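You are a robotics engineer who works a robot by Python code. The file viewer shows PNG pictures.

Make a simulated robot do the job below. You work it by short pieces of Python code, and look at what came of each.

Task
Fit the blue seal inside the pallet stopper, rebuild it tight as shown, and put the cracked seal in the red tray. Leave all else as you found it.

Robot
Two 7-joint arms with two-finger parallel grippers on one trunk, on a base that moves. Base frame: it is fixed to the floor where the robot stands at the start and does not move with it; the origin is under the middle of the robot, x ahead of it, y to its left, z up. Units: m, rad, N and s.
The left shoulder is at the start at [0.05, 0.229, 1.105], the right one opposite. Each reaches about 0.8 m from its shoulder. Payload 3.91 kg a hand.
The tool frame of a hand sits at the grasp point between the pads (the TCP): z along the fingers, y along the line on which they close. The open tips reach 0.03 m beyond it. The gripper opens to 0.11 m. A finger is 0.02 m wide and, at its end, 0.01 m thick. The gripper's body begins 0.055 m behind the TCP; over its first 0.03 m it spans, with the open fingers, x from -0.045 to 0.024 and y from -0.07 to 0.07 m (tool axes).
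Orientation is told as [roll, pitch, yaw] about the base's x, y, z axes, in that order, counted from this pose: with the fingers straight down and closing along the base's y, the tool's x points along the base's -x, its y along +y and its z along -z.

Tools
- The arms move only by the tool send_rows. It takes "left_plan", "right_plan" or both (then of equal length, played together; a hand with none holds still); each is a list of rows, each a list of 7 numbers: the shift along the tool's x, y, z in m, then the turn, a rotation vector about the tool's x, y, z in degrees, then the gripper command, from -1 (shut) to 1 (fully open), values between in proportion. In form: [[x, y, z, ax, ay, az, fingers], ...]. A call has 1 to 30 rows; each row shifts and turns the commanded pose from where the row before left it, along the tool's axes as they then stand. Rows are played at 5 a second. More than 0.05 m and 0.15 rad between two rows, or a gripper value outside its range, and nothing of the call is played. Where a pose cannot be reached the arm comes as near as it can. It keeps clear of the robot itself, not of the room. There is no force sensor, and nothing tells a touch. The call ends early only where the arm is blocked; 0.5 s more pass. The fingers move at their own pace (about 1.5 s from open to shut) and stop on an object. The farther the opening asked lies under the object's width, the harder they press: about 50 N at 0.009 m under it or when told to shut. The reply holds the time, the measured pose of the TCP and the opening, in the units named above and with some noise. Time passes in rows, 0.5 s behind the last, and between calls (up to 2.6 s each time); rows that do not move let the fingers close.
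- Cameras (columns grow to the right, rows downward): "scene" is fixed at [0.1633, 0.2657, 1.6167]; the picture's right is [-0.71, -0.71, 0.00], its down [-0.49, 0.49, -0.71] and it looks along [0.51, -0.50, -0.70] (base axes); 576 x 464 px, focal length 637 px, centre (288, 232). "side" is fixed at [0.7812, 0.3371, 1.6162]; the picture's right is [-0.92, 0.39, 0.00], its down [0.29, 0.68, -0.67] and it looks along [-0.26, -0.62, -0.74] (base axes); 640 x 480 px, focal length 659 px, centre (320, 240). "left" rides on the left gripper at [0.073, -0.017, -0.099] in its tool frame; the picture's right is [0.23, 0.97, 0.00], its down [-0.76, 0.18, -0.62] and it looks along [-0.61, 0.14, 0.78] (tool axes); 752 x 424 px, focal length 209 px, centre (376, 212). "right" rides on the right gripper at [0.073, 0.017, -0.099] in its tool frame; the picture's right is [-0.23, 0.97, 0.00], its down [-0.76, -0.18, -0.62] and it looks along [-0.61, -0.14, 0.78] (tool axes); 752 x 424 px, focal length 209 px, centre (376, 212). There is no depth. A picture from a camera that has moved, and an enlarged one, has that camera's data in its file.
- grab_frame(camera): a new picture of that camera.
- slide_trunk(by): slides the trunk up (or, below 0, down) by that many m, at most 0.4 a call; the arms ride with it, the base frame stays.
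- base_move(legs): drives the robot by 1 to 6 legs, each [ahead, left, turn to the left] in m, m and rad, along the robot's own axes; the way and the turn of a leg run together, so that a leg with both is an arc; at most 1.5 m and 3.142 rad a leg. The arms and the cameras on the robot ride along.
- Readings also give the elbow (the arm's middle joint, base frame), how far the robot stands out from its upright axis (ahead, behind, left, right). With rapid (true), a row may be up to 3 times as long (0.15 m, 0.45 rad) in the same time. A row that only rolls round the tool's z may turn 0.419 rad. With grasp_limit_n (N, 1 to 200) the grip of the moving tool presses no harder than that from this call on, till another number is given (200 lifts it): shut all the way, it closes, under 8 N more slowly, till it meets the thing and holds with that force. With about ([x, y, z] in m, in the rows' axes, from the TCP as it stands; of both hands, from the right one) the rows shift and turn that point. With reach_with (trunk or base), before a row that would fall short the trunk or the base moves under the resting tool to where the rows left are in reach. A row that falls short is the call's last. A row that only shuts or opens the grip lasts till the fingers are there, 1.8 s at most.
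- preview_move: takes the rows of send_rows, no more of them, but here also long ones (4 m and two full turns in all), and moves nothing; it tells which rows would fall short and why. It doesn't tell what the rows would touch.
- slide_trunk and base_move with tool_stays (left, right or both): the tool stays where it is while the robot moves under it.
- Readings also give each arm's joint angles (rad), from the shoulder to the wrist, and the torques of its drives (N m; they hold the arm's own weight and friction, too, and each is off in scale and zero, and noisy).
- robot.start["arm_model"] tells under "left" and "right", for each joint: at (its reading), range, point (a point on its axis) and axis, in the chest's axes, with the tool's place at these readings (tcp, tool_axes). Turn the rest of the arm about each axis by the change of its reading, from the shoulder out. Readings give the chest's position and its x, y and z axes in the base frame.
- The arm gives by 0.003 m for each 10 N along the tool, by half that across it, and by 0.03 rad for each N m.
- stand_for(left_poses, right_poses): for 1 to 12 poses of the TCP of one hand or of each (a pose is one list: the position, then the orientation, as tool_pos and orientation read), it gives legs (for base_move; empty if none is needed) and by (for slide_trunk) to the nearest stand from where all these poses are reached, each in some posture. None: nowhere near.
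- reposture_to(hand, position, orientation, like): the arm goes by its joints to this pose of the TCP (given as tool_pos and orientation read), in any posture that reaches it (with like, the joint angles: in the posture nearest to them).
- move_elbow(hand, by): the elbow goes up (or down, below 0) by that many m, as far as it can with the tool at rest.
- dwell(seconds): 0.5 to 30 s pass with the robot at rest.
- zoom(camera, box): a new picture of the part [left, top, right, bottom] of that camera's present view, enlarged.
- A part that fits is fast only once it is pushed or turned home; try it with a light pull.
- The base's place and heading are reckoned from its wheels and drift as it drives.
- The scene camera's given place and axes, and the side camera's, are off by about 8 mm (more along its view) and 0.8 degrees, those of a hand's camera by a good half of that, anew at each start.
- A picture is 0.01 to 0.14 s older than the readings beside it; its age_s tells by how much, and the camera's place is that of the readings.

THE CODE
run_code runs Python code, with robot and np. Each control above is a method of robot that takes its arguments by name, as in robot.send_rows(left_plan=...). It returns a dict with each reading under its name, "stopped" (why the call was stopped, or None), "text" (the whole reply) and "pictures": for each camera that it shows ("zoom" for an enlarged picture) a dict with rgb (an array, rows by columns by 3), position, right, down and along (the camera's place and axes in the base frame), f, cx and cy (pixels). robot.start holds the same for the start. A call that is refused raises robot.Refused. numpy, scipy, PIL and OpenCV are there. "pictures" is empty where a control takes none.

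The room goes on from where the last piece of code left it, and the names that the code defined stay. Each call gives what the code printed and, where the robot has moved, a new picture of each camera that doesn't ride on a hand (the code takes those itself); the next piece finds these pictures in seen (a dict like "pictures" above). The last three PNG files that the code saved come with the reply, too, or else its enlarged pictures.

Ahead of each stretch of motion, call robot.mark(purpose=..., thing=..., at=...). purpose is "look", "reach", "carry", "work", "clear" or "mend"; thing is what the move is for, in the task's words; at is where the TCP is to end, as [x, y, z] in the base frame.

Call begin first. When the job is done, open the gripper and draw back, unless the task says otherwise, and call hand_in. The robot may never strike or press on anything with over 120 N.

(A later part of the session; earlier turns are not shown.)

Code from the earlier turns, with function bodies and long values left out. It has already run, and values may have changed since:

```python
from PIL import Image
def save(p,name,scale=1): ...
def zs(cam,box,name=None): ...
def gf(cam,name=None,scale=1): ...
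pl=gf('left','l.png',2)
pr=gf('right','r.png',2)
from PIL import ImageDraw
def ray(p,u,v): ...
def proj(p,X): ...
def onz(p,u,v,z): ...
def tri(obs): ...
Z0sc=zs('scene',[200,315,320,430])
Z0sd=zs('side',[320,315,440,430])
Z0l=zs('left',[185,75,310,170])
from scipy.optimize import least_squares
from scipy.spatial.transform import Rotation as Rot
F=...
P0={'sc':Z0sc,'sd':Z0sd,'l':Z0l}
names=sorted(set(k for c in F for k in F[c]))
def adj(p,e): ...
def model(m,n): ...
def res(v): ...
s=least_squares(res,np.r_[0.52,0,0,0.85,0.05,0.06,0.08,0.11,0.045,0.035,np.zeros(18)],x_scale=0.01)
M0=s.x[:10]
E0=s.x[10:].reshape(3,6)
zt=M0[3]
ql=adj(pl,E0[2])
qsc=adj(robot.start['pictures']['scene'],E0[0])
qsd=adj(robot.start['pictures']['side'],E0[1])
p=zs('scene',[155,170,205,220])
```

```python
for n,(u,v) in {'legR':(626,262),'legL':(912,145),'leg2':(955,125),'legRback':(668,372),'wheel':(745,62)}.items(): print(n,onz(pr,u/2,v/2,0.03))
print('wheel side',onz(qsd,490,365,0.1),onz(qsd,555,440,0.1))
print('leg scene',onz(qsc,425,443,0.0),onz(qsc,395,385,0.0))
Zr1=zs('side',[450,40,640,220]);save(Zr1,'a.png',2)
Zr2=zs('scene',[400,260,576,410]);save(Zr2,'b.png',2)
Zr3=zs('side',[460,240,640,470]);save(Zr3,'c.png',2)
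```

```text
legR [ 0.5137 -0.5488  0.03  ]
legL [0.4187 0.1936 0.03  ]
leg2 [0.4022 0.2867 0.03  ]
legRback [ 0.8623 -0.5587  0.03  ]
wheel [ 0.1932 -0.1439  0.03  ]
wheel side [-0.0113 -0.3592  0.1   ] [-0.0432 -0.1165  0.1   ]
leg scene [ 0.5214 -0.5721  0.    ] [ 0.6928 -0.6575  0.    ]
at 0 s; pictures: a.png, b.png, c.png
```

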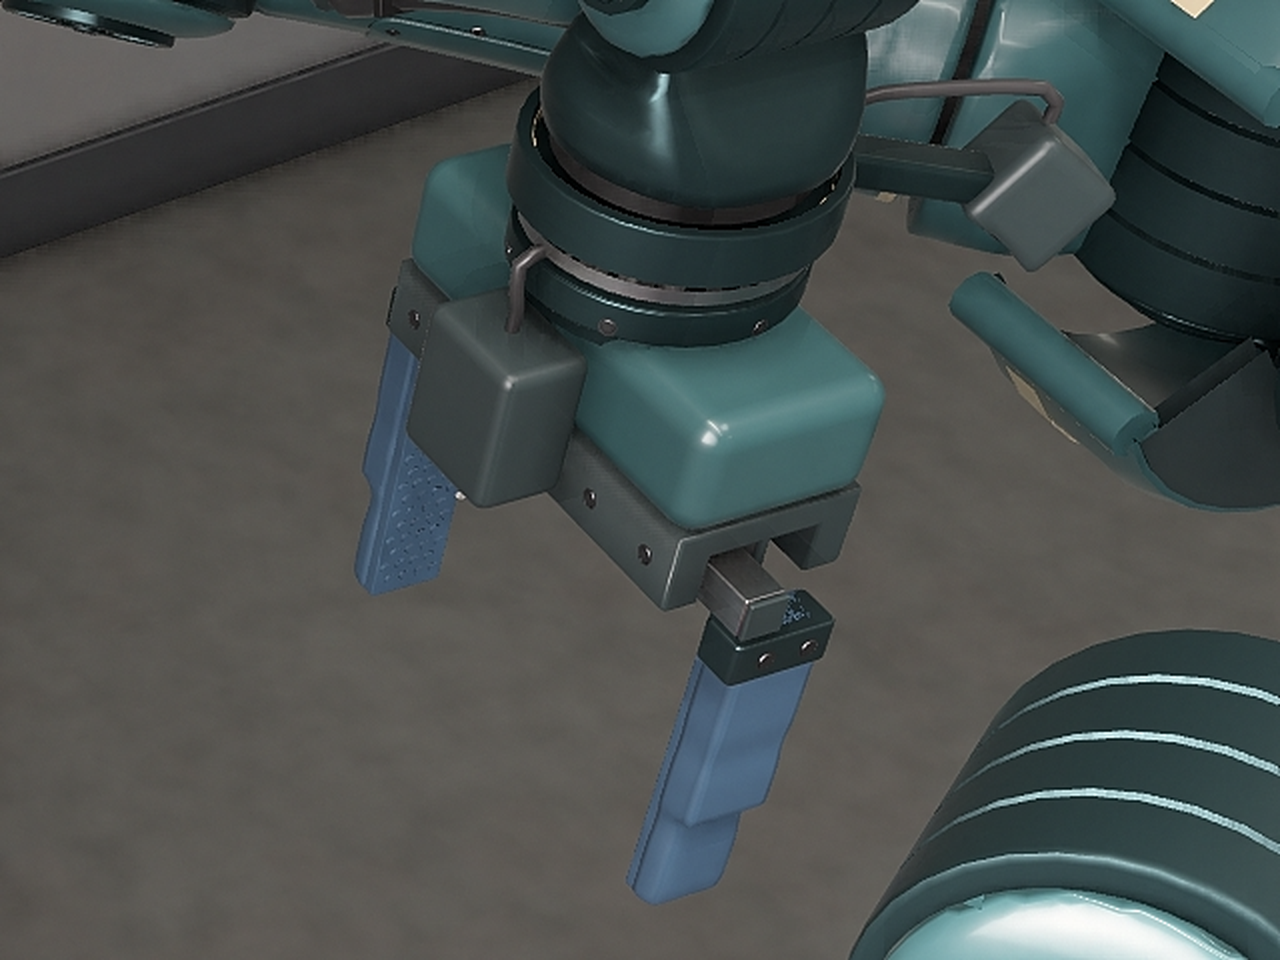

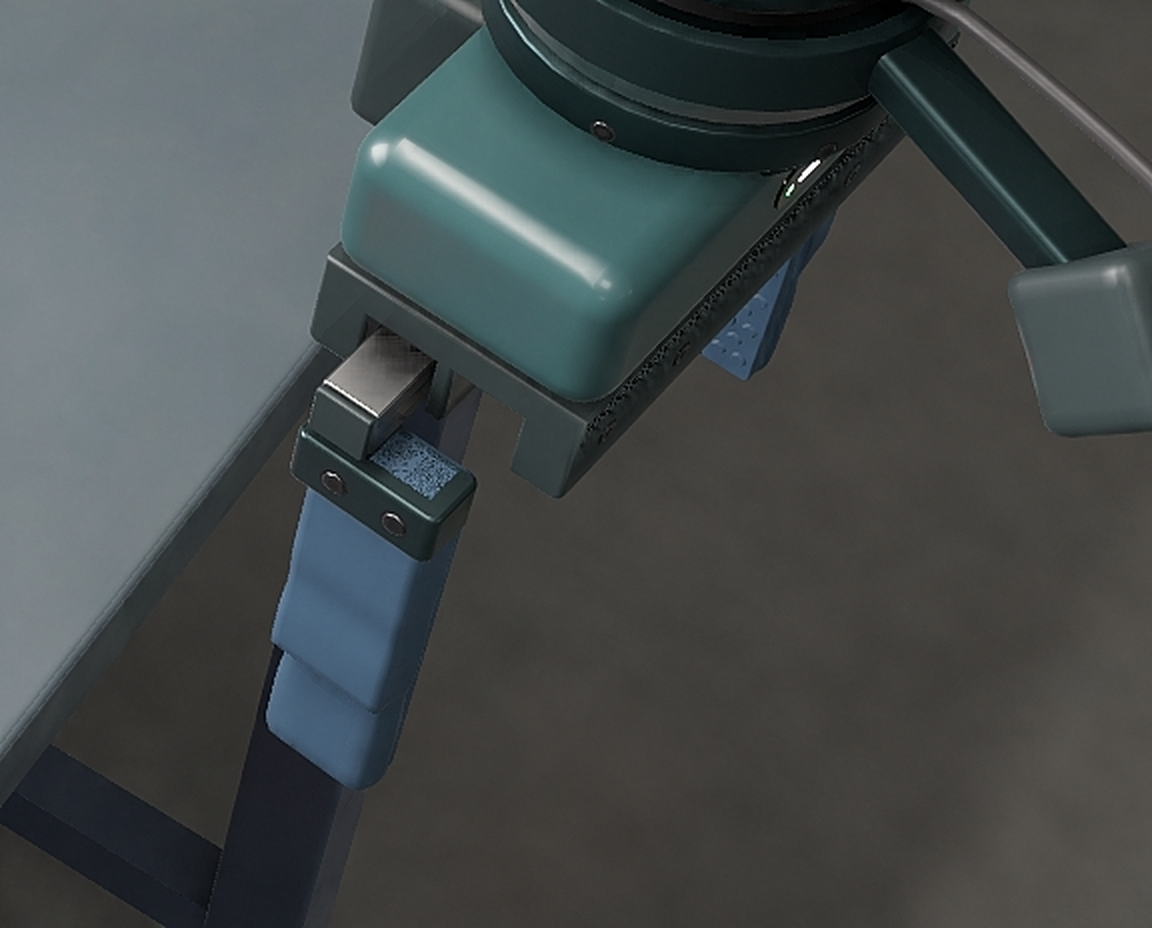

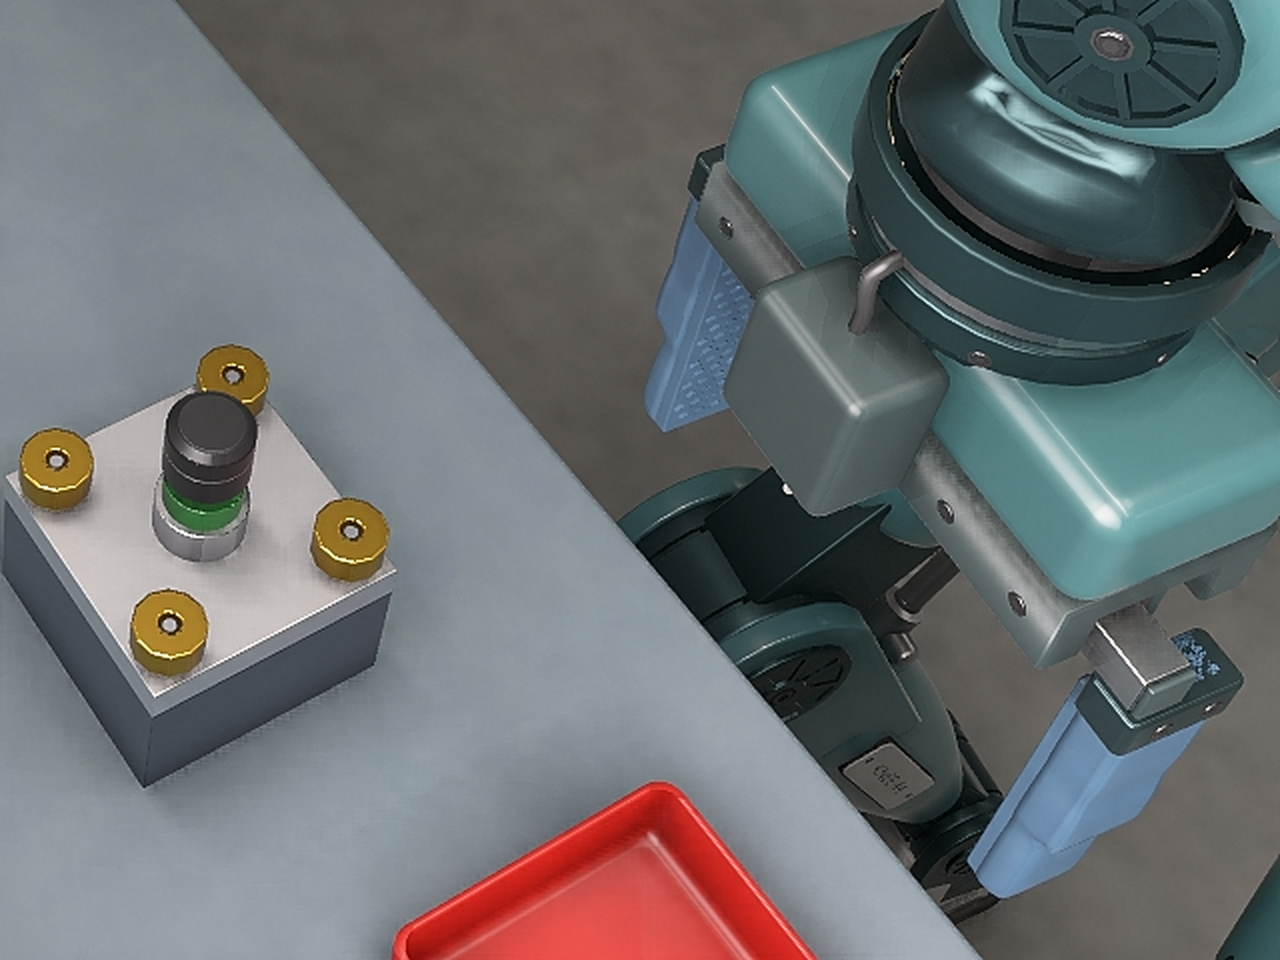

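```python
AM=robot.start['arm_model']
R0=np.diag([-1.,1,-1])
def ori2R(o): return Rot.from_euler('xyz',o).as_matrix()@R0
def R2ori(R): return Rot.from_matrix(R@R0.T).as_euler('xyz')
def fk(hand,q,chest,full=False):
    m=AM[hand]; R=np.eye(3); t=np.zeros(3); pts=[]
    for i in range(7):
        a=np.array(m['axis'][i]);a=a/np.linalg.norm(a);p=np.array(m['point'][i])
        pts.append(R@p+t+chest)
        Ri=Rot.from_rotvec(a*(q[i]-m['at'][i])).as_matrix()
        t=R@(p-Ri@p)+t; R=R@Ri
    P=R@np.array(m['tcp'])+t+chest; RR=R@np.array(m['tool_axes']).T
    return (P,RR,pts) if full else (P,RR)
def ik(hand,P,R,chest,q0,w=0.003):
    rg=np.array(AM[hand]['range']); q0=np.clip(q0,rg[:,0]+.02,rg[:,1]-.02)
    def f(q):
        p,r=fk(hand,q,chest)
        return np.r_[(p-P)*5,Rot.from_matrix(r@R.T).as_rotvec(),w*(q-q0)]
    s=least_squares(f,q0,bounds=(rg[:,0]+.01,rg[:,1]-.01))
    return s.x,np.linalg.norm(s.fun[:3])/5,np.linalg.norm(s.fun[3:6])
qL=np.array(robot.start['left_joint angles']);qR=np.array(robot.start['right_joint angles'])
def rotz(a): return Rot.from_euler('z',a).as_matrix()
yawH=M0[2]; C=np.array([M0[0],M0[1],0])
for bx,by,bz in [(0.08,0,1.105),(0.10,0,1.105),(0.10,0,1.18),(0.12,0,1.2)]:
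    ch=np.array([bx,by,bz]); print('chest',ch)
    P=C+rotz(yawH)@np.array([-0.042,0,zt+0.027]);R=ori2R([0,-np.radians(65),yawH])
    q,e1,e2=ik('left',P,R,ch,qL); print(' hold',q,round(e1,4),round(e2,3),'elbow',fk('left',q,ch,1)[2][3])
    for n in ['sNL','sFL','sNR','sFR']:
        P=model(M0,n)+[0,0,0.02]; q,e1,e2=ik('right',P,ori2R([0,0,0]),ch,qR); print(' ',n,q,round(e1,4))
    for t in (20,30,40):
        P=np.array([0.794,0.041,zt+0.03]);
        q,e1,e2=ik('left',P,ori2R([0,-np.radians(t),-0.28]),ch,qL); q2,e3,e4=ik('right',P,ori2R([0,-np.radians(t),0.4]),ch,qR); print('  seal',t,q,round(e1,4),round(e2,3),round(e3,4),round(e4,3))
```

```text
chest [0.08  0.    1.105]
 hold [ 1.5098 -0.0252 -1.968   1.9768 -2.7132  1.9238 -0.9778] 0.0 0.0 elbow [0.4384 0.2028 1.0785]
  sNL [ 1.5073  0.2616 -1.3645  1.6726 -1.6134  1.7656 -1.741 ] 0.0
  sFL [ 1.5404  0.1786 -1.3925  1.3857 -1.6327  1.7351 -1.9422] 0.0
  sNR [ 1.4815  0.439  -1.33    1.7699 -1.6111  1.7851 -1.8247] 0.0
  sFR [ 1.5193  0.3451 -1.3654  1.4866 -1.6359  1.7537 -2.011 ] 0.0
  seal 20 [ 1.5288 -0.1539 -1.6484  0.2527 -1.5715  1.1294 -2.992 ] 0.0089 0.04 0.0244 0.105
  seal 30 [ 1.5169  0.0055 -1.6397  0.571  -1.7116  0.989  -2.7982] 0.0 0.0 0.0081 0.033
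  seal 40 [ 1.5018  0.1466 -1.6713  0.859  -1.9266  0.8283 -2.5392] 0.0 0.0 0.0 0.0
chest [0.1   0.    1.105]
 hold [ 1.5064 -0.0536 -1.9763  2.0183 -2.6937  1.9816 -0.9358] 0.0 0.0 elbow [0.4574 0.194  1.0774]
  sNL [ 1.4992  0.273  -1.3583  1.7505 -1.605   1.7729 -1.6749] 0.0
  sFL [ 1.53    0.2031 -1.3839  1.4801 -1.6275  1.7449 -1.8732] 0.0
  sNR [ 1.4717  0.4555 -1.3212  1.8499 -1.6008  1.7928 -1.7616] 0.0
  sFR [ 1.5073  0.3728 -1.3545  1.5804 -1.6291  1.7642 -1.9459] 0.0
  seal 20 [ 1.5324 -0.0967 -1.6234  0.3818 -1.613   1.1754 -2.9264] 0.0 0.0 0.0135 0.06
  seal 30 [ 1.5242  0.1082 -1.6456  0.8002 -1.7879  1.0081 -2.6498] 0.0 0.0 0.0 0.0
  seal 40 [ 1.5024  0.2148 -1.6661  1.0182 -2.0088  0.8643 -2.4272] 0.0 0.0 0.0 0.0
chest [0.1  0.   1.18]
 hold [ 1.3487 -0.079  -2.113   1.8799 -2.8404  1.9157 -0.8834] 0.0 0.0 elbow [0.4479 0.1875 1.1023]
  sNL [ 1.3731  0.2872 -1.4539  1.7542 -1.7468  1.6633 -1.6938] 0.0
  sFL [ 1.4101  0.2128 -1.4641  1.4838 -1.7337  1.6285 -1.8837] 0.0
  sNR [ 1.3491  0.4716 -1.4196  1.8536 -1.7472  1.6719 -1.7835] 0.0
  sFR [ 1.3904  0.3838 -1.4352  1.5841 -1.7374  1.6394 -1.9584] 0.0
  seal 20 [ 1.4078 -0.1641 -1.6897  0.2394 -1.5741  1.037  -2.992 ] 0.0025 0.011 0.0188 0.076
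  seal 30 [ 1.4038  0.0573 -1.6929  0.689  -1.8092  0.8773 -2.674 ] 0.0 0.0 0.0026 0.01
  seal 40 [ 1.3849  0.1664 -1.721   0.9111 -2.0706  0.7323 -2.404 ] 0.0 0.0 0.0 0.0
chest [0.12 0.   1.2 ]
 hold [ 1.3029 -0.1168 -2.1666  1.8692 -2.8523  1.9473 -0.8267] 0.0 0.0 elbow [0.4621 0.1764 1.1083]
  sNL [ 1.3291  0.2977 -1.4805  1.8188 -1.7906  1.6441 -1.639 ] 0.0
  sFL [ 1.3676  0.2336 -1.4839  1.5625 -1.7688  1.6076 -1.8249] 0.0
  sNR [ 1.3048  0.4876 -1.4455  1.9207 -1.7919  1.6489 -1.7319] 0.0
  sFR [ 1.3473  0.4085 -1.4538  1.6634 -1.7724  1.6159 -1.9033] 0.0
  seal 20 [ 1.3825 -0.031  -1.6756  0.5248 -1.6944  1.0258 -2.8123] 0.0 0.0 0.01 0.04
  seal 30 [ 1.3784  0.1223 -1.7144  0.8394 -1.8974  0.8631 -2.5469] 0.0 0.0 0.0 0.0
  seal 40 [ 1.3468  0.2115 -1.722   1.0182 -2.1841  0.7414 -2.293 ] 0.0 0.0 0.0 0.0
at 0 s; pictures: none, as the robot has not moved
```

```python
hold=list(C+rotz(yawH)@np.array([-0.042,0,zt+0.027]))+[0,-np.radians(60),yawH]
for t in (0,15,25,35):
    r=robot.stand_for(left_poses=[[0.794,0.041,zt+0.03,0,-np.radians(t),-0.28],hold],right_poses=[list(model(M0,'sFL')+[0,0,.02])+[0,0,0],[0.46,-0.25,zt+.03,0,0,0]])
    print(t,r['text'])
for bx,by in [(0.10,0),(0.11,-0.02),(0.12,0)]:
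  for th in (25,30,35):
    ch=np.array([bx,by,1.105])
    P=C+rotz(yawH)@np.array([-0.042,0,zt+0.027]);R=ori2R([0,-np.radians(90-th),yawH])
    q,e1,e2=ik('left',P,R,ch,qL); print(bx,by,th,q,round(e1,4),round(e2,3),'elbow',fk('left',q,ch,1)[2][3])
```

```text
0 legs: [[0.15, 0.0, 0.0], [0.0, 0.0, -0.262]]
by: 0.0
15 legs: [[0.15, 0.0, 0.0], [0.0, 0.0, -0.262]]
by: 0.0
25 legs: [[0.15, 0.0, 0.0], [0.0, 0.0, -0.262]]
by: 0.0
35 legs: [[0.15, -0.075, 0.0]]
by: 0.0
0.1 0 25 [ 1.5064 -0.0536 -1.9763  2.0183 -2.6937  1.9816 -0.9358] 0.0 0.0 elbow [0.4574 0.194  1.0774]
0.1 0 30 [ 1.503  -0.0206 -1.9205  2.0261 -2.6309  1.9383 -0.972 ] 0.0 0.0 elbow [0.4584 0.2038 1.0773]
0.1 0 35 [ 1.5004  0.0097 -1.8675  2.0279 -2.5621  1.8954 -1.0083] 0.0 0.0 elbow [0.459  0.2129 1.0775]
0.11 -0.02 25 [ 1.5447 -0.0269 -2.0188  2.1006 -2.665   1.9971 -0.8661] 0.0 0.0 elbow [0.4691 0.1826 1.0884]
0.11 -0.02 30 [ 1.4906  0.0307 -1.928   2.1094 -2.6553  1.9764 -0.9586] 0.0 0.0 elbow [0.4689 0.1998 1.0733]
0.11 -0.02 35 [ 1.4872  0.0628 -1.8722  2.112  -2.5849  1.9317 -0.995 ] 0.0 0.0 elbow [0.469  0.2094 1.0733]
0.12 0 25 [ 1.5772 -0.1216 -2.0296  2.0557 -2.5858  1.9971 -0.8082] 0.0 0.0 elbow [0.4756 0.1736 1.0982]
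0.12 0 30 [ 1.4978 -0.0515 -1.9281  2.0654 -2.6112  1.9945 -0.9255] 0.0 0.0 elbow [0.4773 0.1943 1.0756]
0.12 0 35 [ 1.4954 -0.019  -1.8745  2.0693 -2.5453  1.9496 -0.9598] 0.0 0.0 elbow [0.4783 0.204  1.0758]
at 0 s; pictures: scene, side
```

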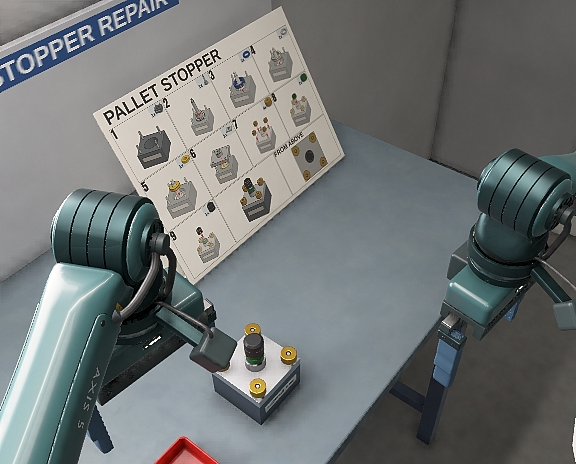

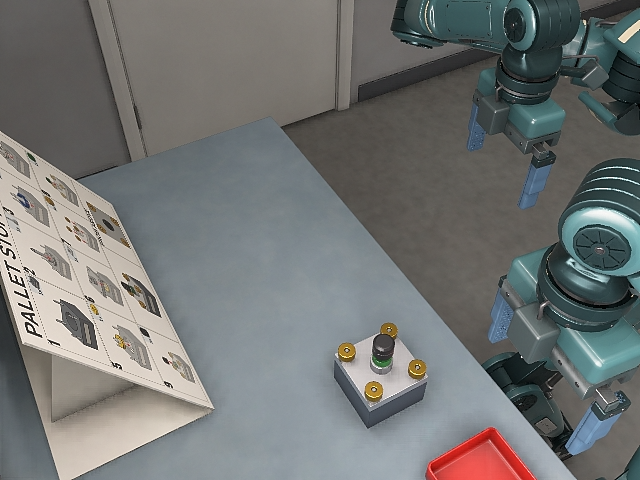

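```python
r=robot.grab_frame(camera='right'); print(r['text']); print(r.keys())
S=[robot.grab_frame(camera='right') for i in range(8)]
for k in S[0]:
    if k.startswith('right') : 
        a=np.array([s[k] for s in S]); print(k,a.mean(0),a.std(0))
a=np.array([s['pictures']['right']['position'] for s in S]);print(a.mean(0),a.std(0))
a=np.array([s['pictures']['right']['along'] for s in S]);print(a.mean(0),a.std(0))
r=robot.preview_move(right_plan=[[0,0,0.01,0,0,0,1]]); print(r['text'],r.keys())
```

```text
taken
dict_keys(['stopped', 'text', 'taken', 'pictures'])
[ 0.2413 -0.1423  1.1718] [0. 0. 0.]
[ 0.6079 -0.1398 -0.7817] [0. 0. 0.]
every row is in reach dict_keys(['stopped', 'text', 'every row is in reach', 'pictures'])
at 0 s; pictures: scene, side
```

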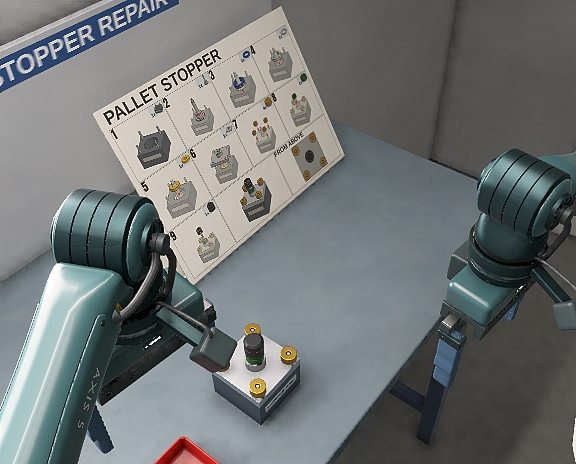

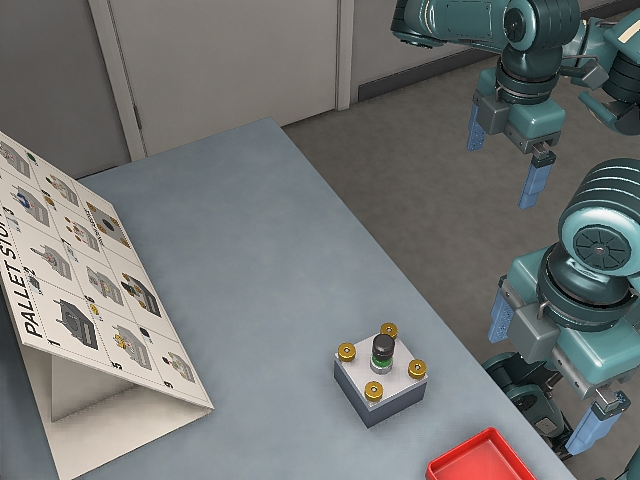

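```python
from scipy.spatial.transform import Slerp
CMD={h:[np.array(AM[h]['tcp'])+np.array([0,0,1.105]),np.array(AM[h]['tool_axes']).T,0.11] for h in ('left','right')}
for h in CMD: CMD[h][1]=Rot.from_matrix(CMD[h][1]).as_matrix()
LOG=[]; last=robot.start
def g_of(w): return float(np.clip(w/0.055-1,-1,1))
def Ry(yaw,pitch=0,roll=0): return ori2R([roll,pitch,yaw])
def rows_from(hand,poses):
    P,R,w=CMD[hand]; rows=[]
    for p,r,ww in poses:
        d=R.T@(np.asarray(p)-P); a=np.degrees(Rot.from_matrix(R.T@r).as_rotvec())
        d=np.where(np.abs(d)<1e-7,0,d); a=np.where(np.abs(a)<1e-5,0,a)
        rows.append([float(x) for x in d]+[float(x) for x in a]+[g_of(ww)]); P,R=np.asarray(p,float),r
    return rows
def path(hand,wps,v=0.035,wv=0.13,blend=0.03,n=None,start=None,ease=True):
    """wps: list of (P,R,width); smooth rounded path, eased"""
    s0=start or CMD[hand]
    Ps=[np.array(s0[0],float)];Rs=[s0[1]];Ws=[s0[2]]
    for p,r,w in wps:
        Ps.append(np.array(Ps[-1] if p is None else p,float));Rs.append(Rs[-1] if r is None else r);Ws.append(Ws[-1] if w is None else w)
    K=len(Ps)-1; sl=Slerp(np.arange(K+1),Rot.from_matrix(Rs))
    u=np.linspace(0,K,200*K+1); PP=np.stack([np.interp(u,np.arange(K+1),[p[i] for p in Ps]) for i in range(3)],1)
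    for k in range(1,K):
        l1=np.linalg.norm(Ps[k]-Ps[k-1]);l2=np.linalg.norm(Ps[k+1]-Ps[k])
        if min(l1,l2)<1e-4: continue
        b=min(blend,0.45*l1,0.45*l2);a1=b/l1;a2=b/l2
        A=Ps[k]+(Ps[k-1]-Ps[k])*a1;B=Ps[k]+(Ps[k+1]-Ps[k])*a2
        idx=np.where((u>=k-a1)&(u<=k+a2))[0]
        for i in idx:
            t=0.5*(u[i]-(k-a1))/a1 if u[i]<=k else 0.5+0.5*(u[i]-k)/a2
            PP[i]=(1-t)**2*A+2*t*(1-t)*Ps[k]+t*t*B
    RR=sl(u); dp=np.linalg.norm(np.diff(PP,axis=0),axis=1); da=(RR[:-1].inv()*RR[1:]).magnitude()
    vv=np.array(v if np.ndim(v) else [v]*K)[np.minimum((u[:-1]+1e-9).astype(int),K-1)]
    c=np.r_[0,np.cumsum(np.maximum(np.maximum(dp/vv,da/wv),1e-6))]; T=c[-1]
    N=max(n or 0,int(np.ceil(T+(1.5 if ease and T>1 else 0))),1)
    wts=np.ones(N)
    if ease and N>=4: wts[[0,-1]]=0.45;wts[[1,-2]]=0.8
    elif ease and N==3: wts[[0,-1]]=0.7
    cs=np.cumsum(wts)/wts.sum()*T; uu=np.clip(np.interp(cs,c,u),0,K); uu[-1]=K
    return [(np.array([np.interp(x,u,PP[:,i]) for i in range(3)]),sl(x).as_matrix(),float(np.interp(x,np.arange(K+1),Ws))) for x in uu]
def play(right=None,left=None,quiet=False,**kw):
    global last
    pl_={h:p for h,p in (('right',right),('left',left)) if p}
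    N=max(len(p) for p in pl_.values())
    for h in pl_: pl_[h]=list(pl_[h])+[pl_[h][-1]]*(N-len(pl_[h]))
    for i in range(0,N,30):
        a={h+'_plan':rows_from(h,p[i:i+30]) for h,p in pl_.items()}
        r=robot.send_rows(**a,**kw); last=r
        for h,p in pl_.items():
            e=p[i:i+30][-1]; CMD[h]=[np.array(e[0]),e[1],e[2]]
        LOG.append((r['time_s'],{h:list(CMD[h]) for h in CMD},{k:v for k,v in r.items() if k!='pictures'}))
        if r['stopped']:
            print('STOPPED',r['text']); raise RuntimeError('stopped')
    if not quiet:
        for h in pl_: status(h)
    return r
def status(h):
    r=last; e=(np.array(r[h+'_tool_pos'])-CMD[h][0])*1000; a=Rot.from_matrix(ori2R(r[h+'_orientation'])@CMD[h][1].T).as_rotvec()
    print(f"t={r['time_s']} {h} pos",np.array(r[h+'_tool_pos']),'err mm',e.round(1),'rot err',a.round(3),'open',r[h+'_opening'],'\n   q',np.array(r[h+'_joint angles']),'tau',np.array(r[h+'_joint torques']),'chest z',r['chest position'][2])
def prev(right=None,left=None):
    a={h+'_plan':rows_from(h,p[:30]) for h,p in (('right',right),('left',left)) if p}
    return robot.preview_move(**a)['text']
tgt=np.array([M0[0],M0[1],1.035])
pR=path('right',[(np.array([0.49,-0.057,1.06]),Ry(yawH),0.055),(tgt,Ry(yawH),0.05)])
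pL=path('left',[(np.array([0.43,0.27,1.11]),Ry(0),0.11)],n=7)
pL=pL+[pL[-1]]*(len(pR)-len(pL))
print(len(pR),prev(pR,pL))
robot.mark(purpose='reach',thing='black cap',at=[float(x) for x in tgt])
r=play(pR,pL); print(r['text'])
pr1=gf('right','r.png',2); pl1=gf('left')
print(pr1['position'],pl1['position'])
```

```text
10 every row is in reach
t=2.4 right pos [ 0.5369 -0.0304  1.0351] err mm [-1.  -0.3  0.1] rot err [0.002 0.001 0.001] open 0.0504 
   q [ 1.773  0.168 -1.508  1.115 -1.429  1.745 -2.297] tau [14.88  1.08  4.9   0.28 -0.1  -0.08  0.04] chest z 1.1064
t=2.4 left pos [0.4308 0.2703 1.1102] err mm [0.8 0.3 0.2] rot err [-0.    -0.002 -0.   ] open 0.1102 
   q [ 2.08   0.937 -1.62   1.719 -1.211  1.878 -2.311] tau [ 7.79 -4.4   3.77 -3.78  0.08  0.44 -0.16] chest z 1.1064
time_s: 2.4
left_tool_pos: [0.4308, 0.2703, 1.1102]
left_orientation: [0.0, -0.002, 0.0]
left_opening: 0.1102
left_joint angles: [2.08, 0.937, -1.62, 1.719, -1.211, 1.878, -2.311]
left_joint torques: [7.79, -4.4, 3.77, -3.78, 0.08, 0.44, -0.16]
left_elbow: [0.225, 0.4664, 1.2044]
right_tool_pos: [0.5369, -0.0304, 1.0351]
right_orientation: [0.002, 0.001, 0.122]
right_opening: 0.0504
right_joint angles: [1.773, 0.168, -1.508, 1.115, -1.429, 1.745, -2.297]
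right_joint torques: [14.88, 1.08, 4.9, 0.28, -0.1, -0.08, 0.04]
right_elbow: [0.3528, -0.2606, 1.1673]
left joints allow a turn about the tool's z of: [0.698, -5.585]
right joints allow a turn about the tool's z of: [5.411, -0.698]
trunk travel left (down, up): [-0.325, 0.178]
robot x, y, heading: [0.0036, 0.0025, 0.004]
stands out: [0.584, 0.295, 0.531, 0.325]
chest position: [-0.0008, 0.0008, 1.1064]
chest axes: [[1.0, 0.0, -0.0002], [0.0, 1.0, -0.0001], [0.0002, 0.0001, 1.0]]
[ 0.4619 -0.0229  1.1329] [0.3568 0.2532 1.2078]
at 2 s; pictures: scene, side, r.png
```

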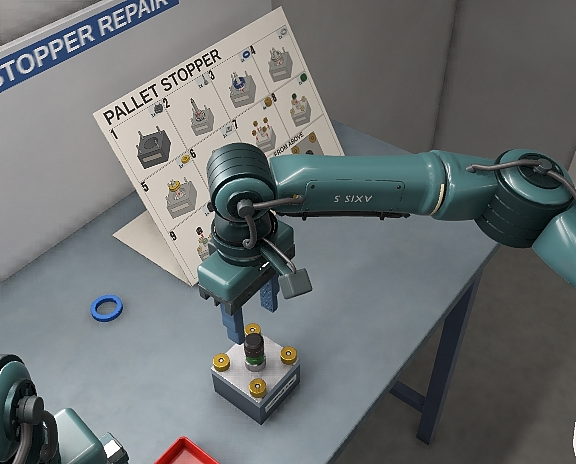

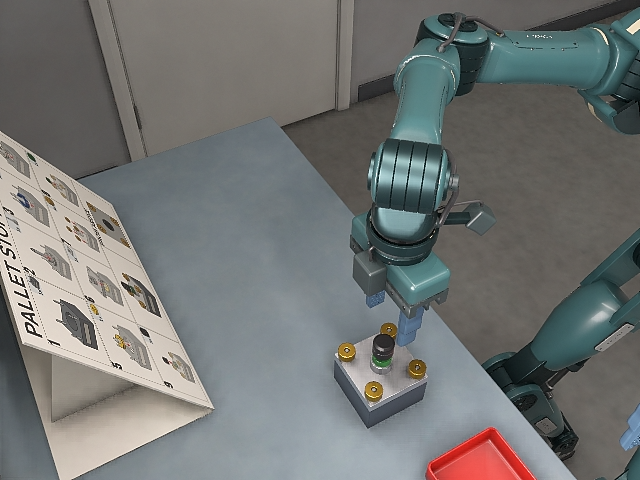

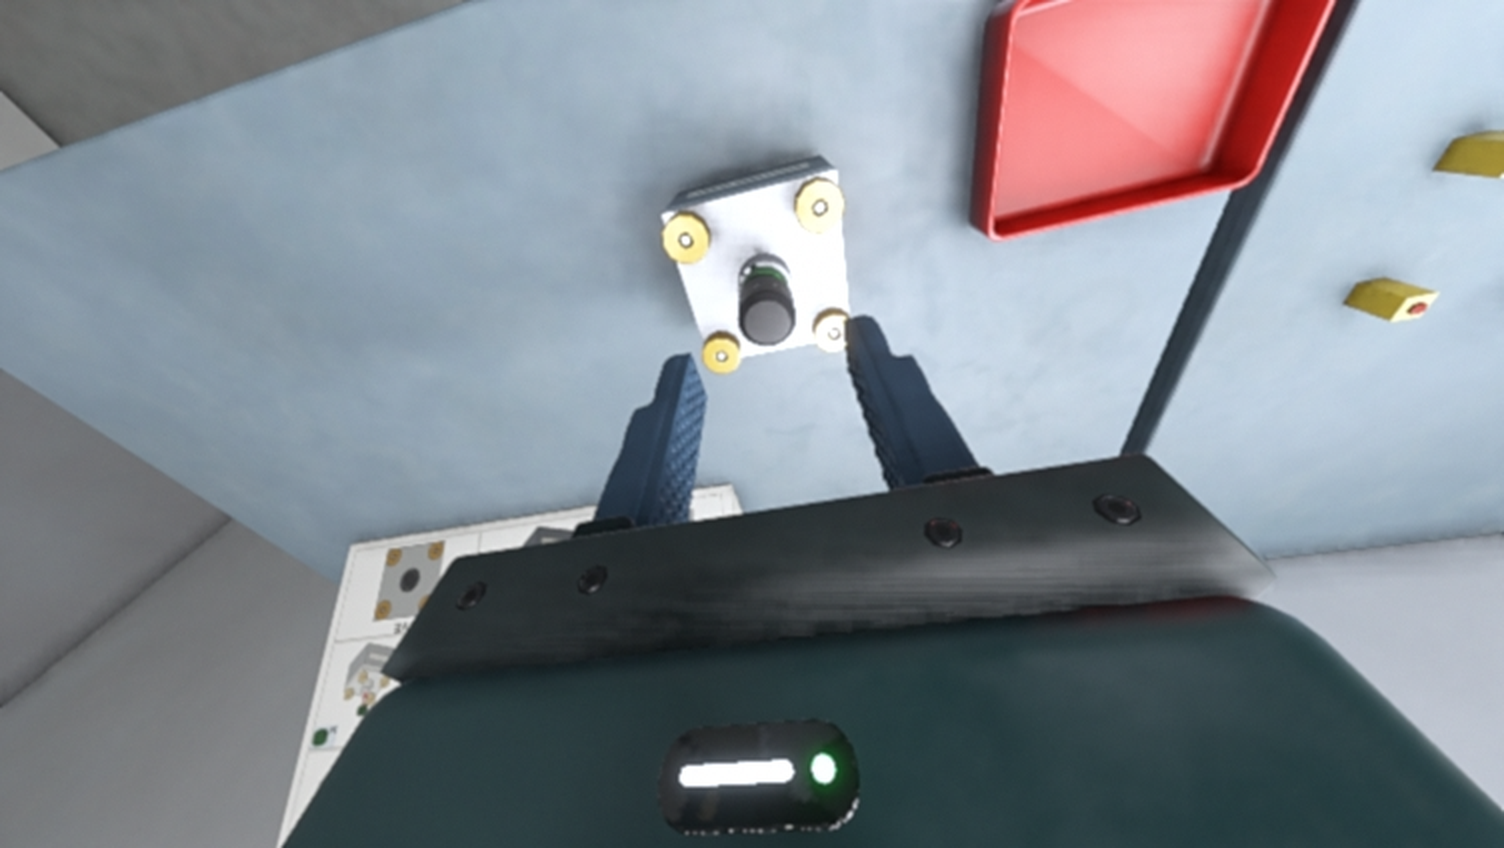

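```python
Z1r=zs('right',[300,70,480,215]); Z1sc=zs('scene',[195,280,325,425]); Z1sd=zs('side',[325,270,455,430])
save(Z1r,'a.png',2);save(Z1sc,'b.png',2);save(Z1sd,'c.png',2)
Z1l=zs('left',[90,110,210,200])
for p,h in ((pr,robot.start),(pr1,last)):
    Rc=np.array([p['right'],p['down'],p['along']]).T; R=ori2R(h['right_orientation'])
    print(R.T@(np.array(p['position'])-h['right_tool_pos']), (R.T@Rc).T.ravel())
for p,h in ((pl,robot.start),(pl1,last)):
    Rc=np.array([p['right'],p['down'],p['along']]).T; R=ori2R(h['left_orientation'])
    print(R.T@(np.array(p['position'])-h['left_tool_pos']), (R.T@Rc).T.ravel())
p=pr1;R=CMD['right'][1];Rc=np.array([p['right'],p['down'],p['along']]).T;print(R.T@(np.array(p['position'])-CMD['right'][0]), (R.T@Rc).T.ravel())
```

```text
[ 0.0741  0.0161 -0.0972] [-0.2273  0.9738 -0.0016 -0.7615 -0.1788 -0.6229 -0.607  -0.1404  0.7823]
[ 0.0736  0.0168 -0.0977] [-0.2278  0.9737  0.0003 -0.7627 -0.1781 -0.6217 -0.6053 -0.1419  0.7832]
[ 0.0742 -0.0168 -0.0977] [ 0.2289  0.9735 -0.0015 -0.7609  0.1779 -0.6239 -0.607   0.1439  0.7815]
[ 0.0738 -0.0171 -0.0977] [ 0.2274  0.9738 -0.0001 -0.7612  0.1777 -0.6237 -0.6073  0.1418  0.7817]
[ 0.0745  0.0164 -0.0979] [-0.227   0.9739 -0.0014 -0.7635 -0.1787 -0.6206 -0.6046 -0.1398  0.7841]
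at 2 s; pictures: a.png, b.png, c.png
```

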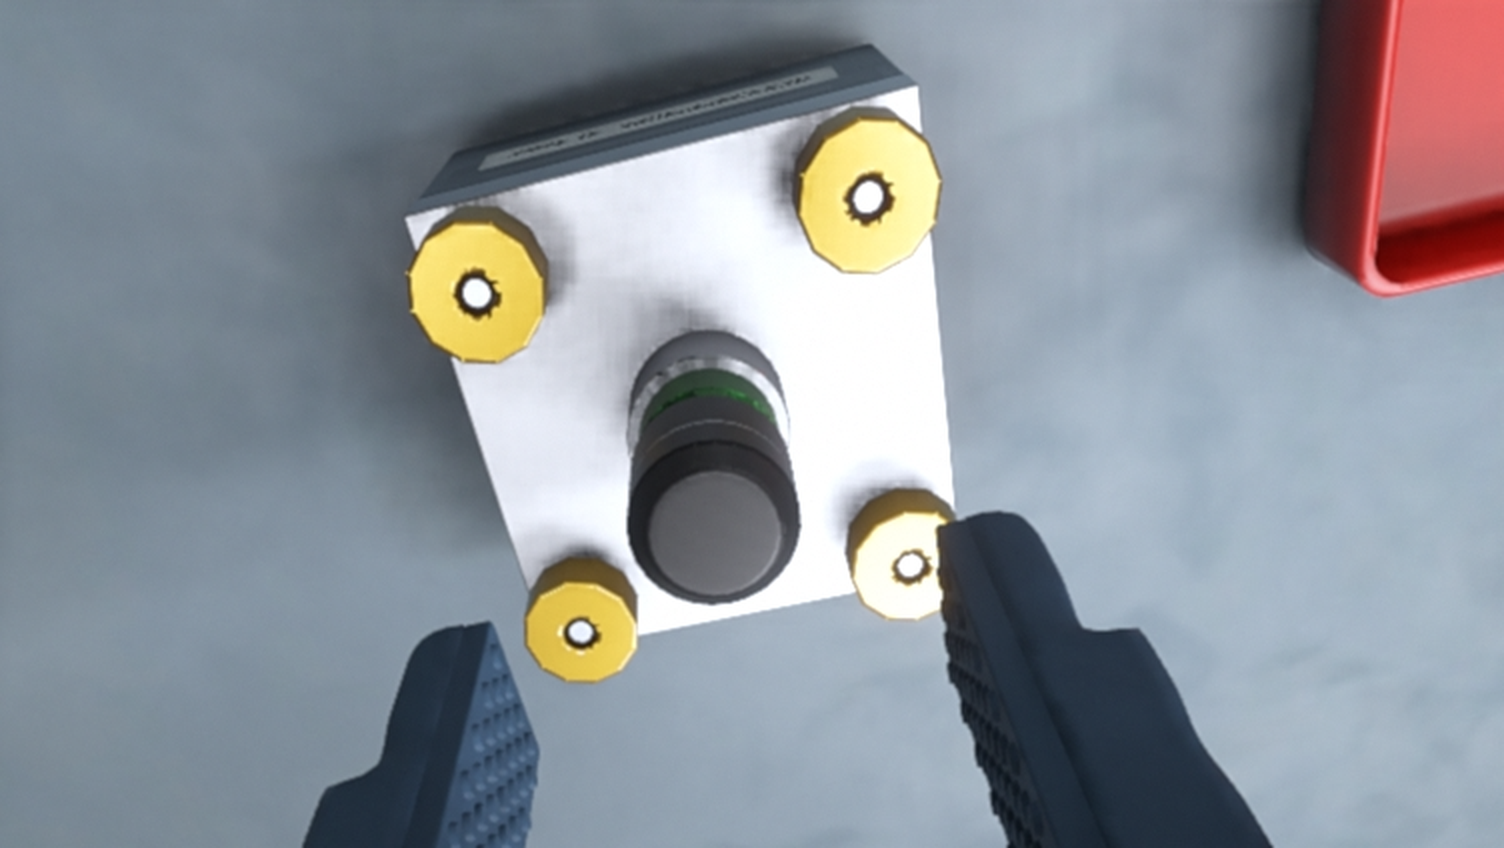

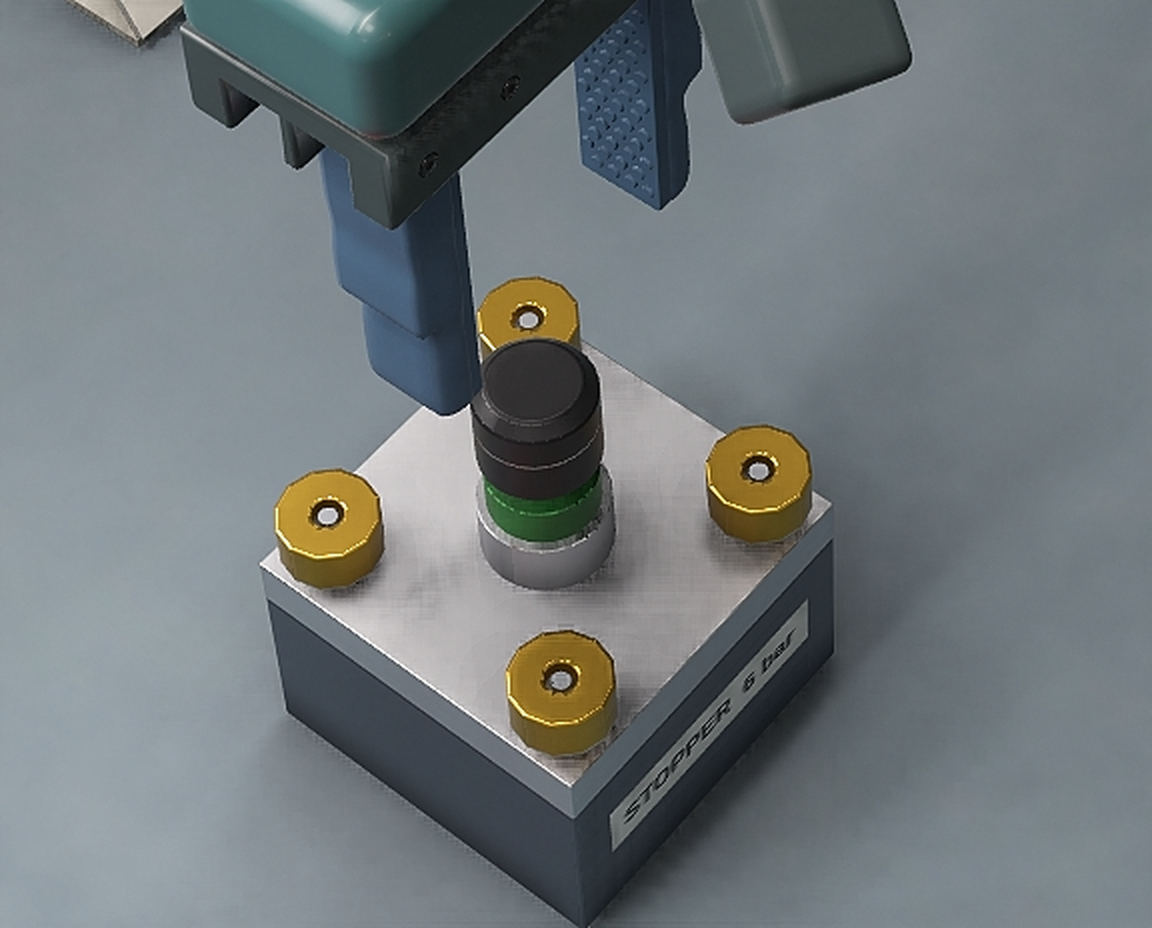

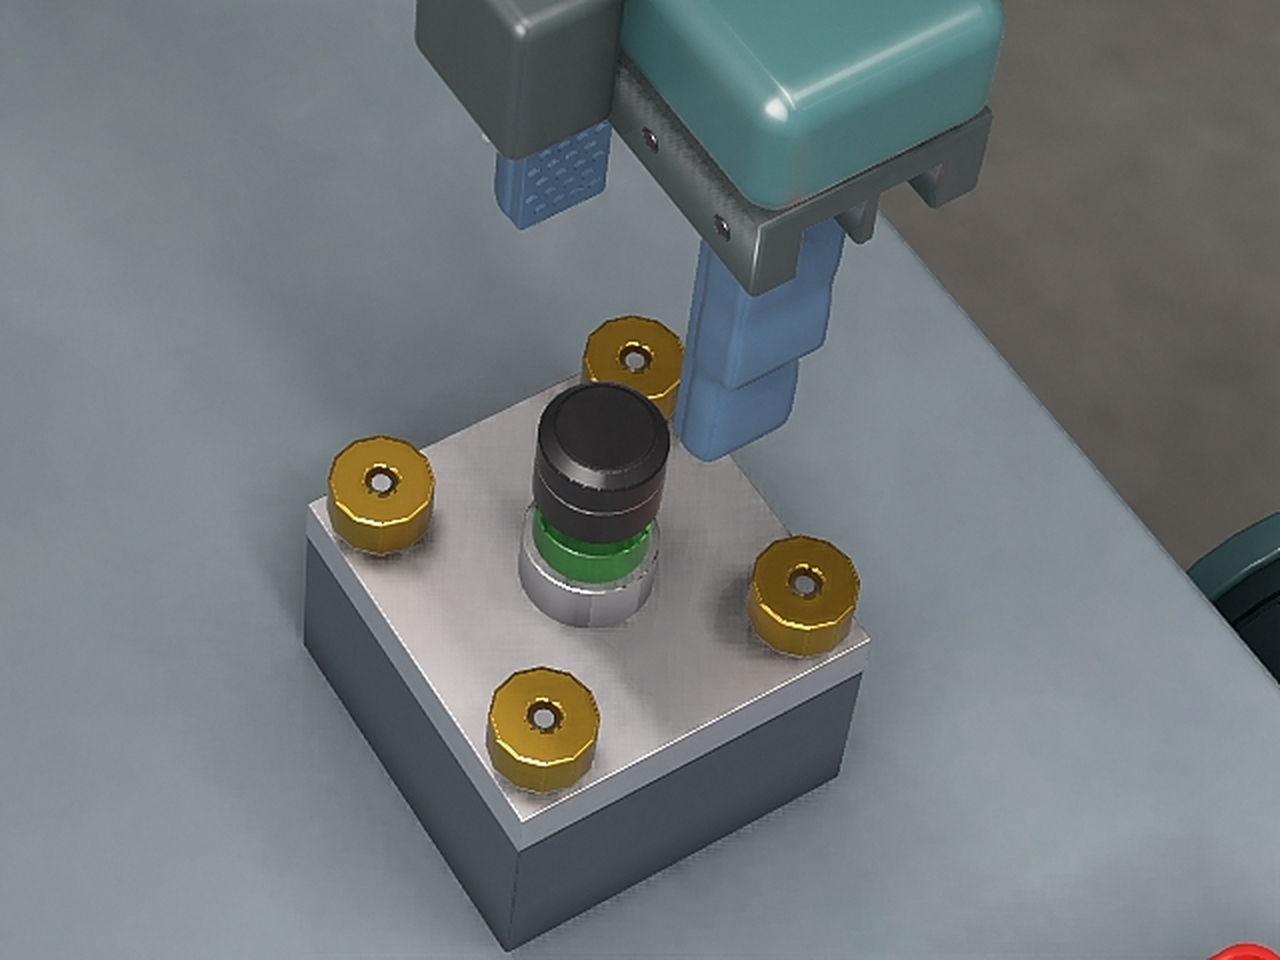

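```python
def mountR(sg):
    r=np.array([-sg*0.2275,0.9738,0]);r/=np.linalg.norm(r);a=np.array([-0.6067,-sg*0.1417,0.7822]);a-=r*(a@r);a/=np.linalg.norm(a)
    return np.array([r,np.cross(a,r),a]).T
MNT={'right':(np.array([0.0739,0.0168,-0.0977]),mountR(1)),'left':(np.array([0.0739,-0.0168,-0.0977]),mountR(-1))}
def camR(p): return Rot.from_matrix(np.array([p['right'],p['down'],p['along']]).T).as_matrix()
def toolpose(p,hand):
    t,Rm=MNT[hand]; R=camR(p)@Rm.T; return np.array(p['position'])-R@t,R
def adjcam(p,cam,e):
    if cam in('scene','side'): return adj(p,e)
    P,R=toolpose(p,cam); return adj(p,np.r_[R@e[:3],R@e[3:]])
OBS=[] # (pic,cam,feature,u,v,sigma,toolinfo)
def add(p,cam,d,sc=2,sig=0.8,tool=None):
    for n,(u,v) in d.items(): OBS.append((p,cam,n,u/sc,v/sc,sig,tool))
add(Z0sc,'scene',F['sc']);add(Z0sd,'side',F['sd']);add(Z0l,'left',F['l'])
add(Z1r,'right',{'sNR':(477,293),'sNL':(868,197),'sFR':(581,632),'sFL':(910,565),'cNR':(405,216),'cNL':(917,85),'bNR':(455,154),'bNL':(870,44),'hNR':(420,197),'hNL':(904,76),'cap':(715,533)})
add(Z1sc,'scene',{'sFL':(328,516),'sFR':(528,320),'sNR':(759,470),'sNL':(561,680),'cFL':(260,564),'cNL':(572,786),'cNR':(833,503)})
T0r=toolpose(pr,'right')+(0.11,);T0l=toolpose(pl,'left')+(0.11,);T1r=toolpose(pr1,'right')+(0.0502,)
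print(T0r[0],T0l[0],T1r[0])
add(Z1r,'right',{'tNR':(490,622),'tFR':(539,752),'tNL':(937,527)},sig=1.5,tool=T1r)
add(Z1sc,'scene',{'tNR':(659,209),'tFR':(583,163),'rNL':(392,228),'rFL':(190,104)},sig=1.5,tool=T1r)
add(Z1sd,'side',{'tFR':(520,228),'tNR':(604,191),'tFL':(677,433),'rFL':(753,294),'rNL':(976,186)},sig=1.5,tool=T1r)
add(Zr1,'side',{'tFR':(374,594),'tNR':(437,577),'tFL':(628,881),'rFL':(667,609),'rNL':(838,558)},sig=1.5,tool=T0r)
add(Zr2,'scene',{'tNR':(747,379),'rNL':(559,497),'rFL':(310,338)},sig=1.5,tool=T0r)
add(Zr3,'side',{'tFR':(667,431),'rFL':(1041,667),'tFL':(969,862)},sig=2,tool=T0l)
add(pr,'right',{'tNR':(611,370),'tFR':(633,411),'tNL':(938,303),'tFL':(937,352),'rNL':(1145,454),'rNR':(455,557)},sig=1,tool=T0r)
add(pl,'left',{'tNR':(579,300),'tFR':(579,352),'tNL':(917,367),'tFL':(895,410)},sig=1,tool=T0l)
add(Z0l,'left',{'tNR':(1121,663)},sig=1.5,tool=T0l)
CAMS=['scene','side','left','right']
def toolfeat(g,n,tool):
    P,R,w=tool; sx=1 if n[1]=='N' else -1; sy=1 if n[2]=='L' else -1
    x=np.array([sx*g[0],sy*(w/2+g[1]),g[2]]) if n[0]=='t' else np.array([sx*g[3],sy*g[4],g[5]])
    return P+R@x
G0=np.array([0.01,0,0.03,0.024,0.065,-0.055]);GS=np.array([.0005,.0004,.0005,.002,.005,.002])
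def res2(v,show=False):
    m=v[:10];g=v[10:16];E={c:v[16+6*i:22+6*i] for i,c in enumerate(CAMS)};out=list((g-G0)/GS);cache={}
    for p,cam,n,u,vv,sig,tool in OBS:
        if id(p) not in cache: cache[id(p)]=adjcam(p,cam,E[cam])
        X=toolfeat(g,n,tool) if tool else model(m,n)
        d=(proj(cache[id(p)],X)-[u,vv]);out+=list(d/sig)
        if show and np.abs(d/sig).max()>2: print(cam,n,d)
    for c,e in E.items():
        k=1 if c in('scene','side') else 0.55
        out+=list(e[:3]/(0.006*k))+list(e[3:]/(0.009*k))
    return np.array(out)
s=least_squares(res2,np.r_[M0,G0,np.zeros(24)],x_scale=0.01); res2(s.x,True)
print(s.x[:10],s.x[10:16],s.x[16:].reshape(4,6),s.cost,len(s.fun),sep='\n'); print(np.sqrt(np.diag(np.linalg.inv(s.jac.T@s.jac)))[:10]*1000)
V=s.x; M1=V[:10]; EC={c:V[16+6*i:22+6*i] for i,c in enumerate(CAMS)}
```

```text
[ 0.3153 -0.1589  1.0742] [0.4809 0.1374 1.1202] [ 0.537  -0.0304  1.035 ]
scene bNR [-0.0729 -1.6487]
[ 0.5403 -0.0307  0.1144  0.8585  0.0429  0.0556  0.0701  0.1081  0.0417  0.0311]
[ 0.0096  0.0011  0.03    0.0226  0.055  -0.0553]
[[-0.003   0.0035  0.0062  0.0114 -0.0151  0.0004]
 [ 0.0005  0.0049  0.0023 -0.0065  0.007   0.0037]
 [-0.0055  0.0015  0.0043 -0.0033  0.005   0.0145]
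 [-0.0004 -0.0059 -0.0005  0.0028 -0.0006 -0.    ]]
49.009837978786535
208
[0.2017 0.2031 1.2178 0.7666 0.268  0.2829 0.282  0.3936 0.0639 0.0601]
at 2 s; pictures: none, as the robot has not moved
```

```python
zt=M1[3]; yawH=M1[2]; C=np.array([M1[0],M1[1],0])
def cal(p,cam): return adjcam(p,cam,EC[cam])
def circ(c,r,z,n=72):
    t=np.linspace(0,2*np.pi,n+1); return np.stack([c[0]+r*np.cos(t),c[1]+r*np.sin(t),np.full(n+1,z)],1)
def overlay(p,cam,curves,name=None,sc=2,dots=True):
    q=cal(p,cam); im=Image.fromarray(p['rgb']).resize((p['rgb'].shape[1]*sc,p['rgb'].shape[0]*sc),Image.LANCZOS); d=ImageDraw.Draw(im)
    cols=['red','cyan','magenta','lime','orange','blue']
    for i,cv in enumerate(curves):
        uv=proj(q,np.atleast_2d(cv))*sc
        for u,v in uv:
            if len(uv)==1: d.line([u-6,v,u+6,v],fill=cols[i%6]);d.line([u,v-6,u,v+6],fill=cols[i%6])
            else: d.rectangle([u-.6,v-.6,u+.6,v+.6],fill=cols[i%6])
    if name: im.save(name)
    return im
def front_z(p,cam,c,r,u,v,sc=2):
    # height at which the ray through (u,v) meets the cylinder radius r about c (front side)
    o,d=ray(cal(p,cam),u/sc,v/sc); a=d[:2]@d[:2]; b=2*d[:2]@(o[:2]-c[:2]); cc=(o[:2]-c[:2])@(o[:2]-c[:2])-r*r
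    t=(-b-np.sqrt(b*b-4*a*cc))/(2*a); return o[2]+t*d[2]-zt
def raddist(p,cam,c,u,v,sc=2):
    o,d=ray(cal(p,cam),u/sc,v/sc); n=np.array([-d[1],d[0]]);n/=np.linalg.norm(n); return n@(o[:2]-c[:2])
print('cap r',raddist(Z0sd,'side',C,578,260),raddist(Z0sd,'side',C,764,255))
print('sleeve r',raddist(Z0sd,'side',C,575,360),raddist(Z0sd,'side',C,738,370))
print('boss r',raddist(Z0sd,'side',C,555,405),raddist(Z0sd,'side',C,749,400))
s_=model(M1,'sFL');print('nut r',raddist(Z0sd,'side',s_,510,650),raddist(Z0sd,'side',s_,667,640))
for n,r_,u,v in [('cap chamfer',.013,668,304),('cap groove',.013,664,340),('cap bottom',.013,660,380),('sleeve top',.0118,658,397),('sleeve bottom',.0118,655,434),('boss top',.0143,653,447),('boss bottom',.0143,650,497)]: print(n,front_z(Z0sd,'side',C,r_,u,v))
for n,r_,u,v in [('nut top',.0112,592,688),('nut bottom',.0112,588,728)]: print(n,front_z(Z0sd,'side',s_,r_,u,v))
overlay(Z0sd,'side',[circ(C,.013,zt+.104),circ(C,.013,zt+.083),circ(C,.0118,zt+.079),circ(C,.0143,zt+.069),circ(s_,.0113,zt+.0705),circ(s_,.0113,zt+.059)],'a.png')
save(Z1l,'b.png',2)
```

```text
cap r 0.012834179224017183 -0.013115591757767674
sleeve r 0.011639653448497787 -0.011982850593278744
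boss r 0.013815738421191966 -0.014225936749908637
nut r 0.010746295128505542 -0.011005925344373658
cap chamfer 0.10606066319506702
cap groove 0.09688973131326495
cap bottom 0.0865175421557215
sleeve top 0.08014486442308977
sleeve bottom 0.07026019405009731
boss top 0.07075709059651636
boss bottom 0.057107987288233186
nut top 0.07178860148790978
nut bottom 0.06054433244337121
at 2 s; pictures: a.png, b.png
```

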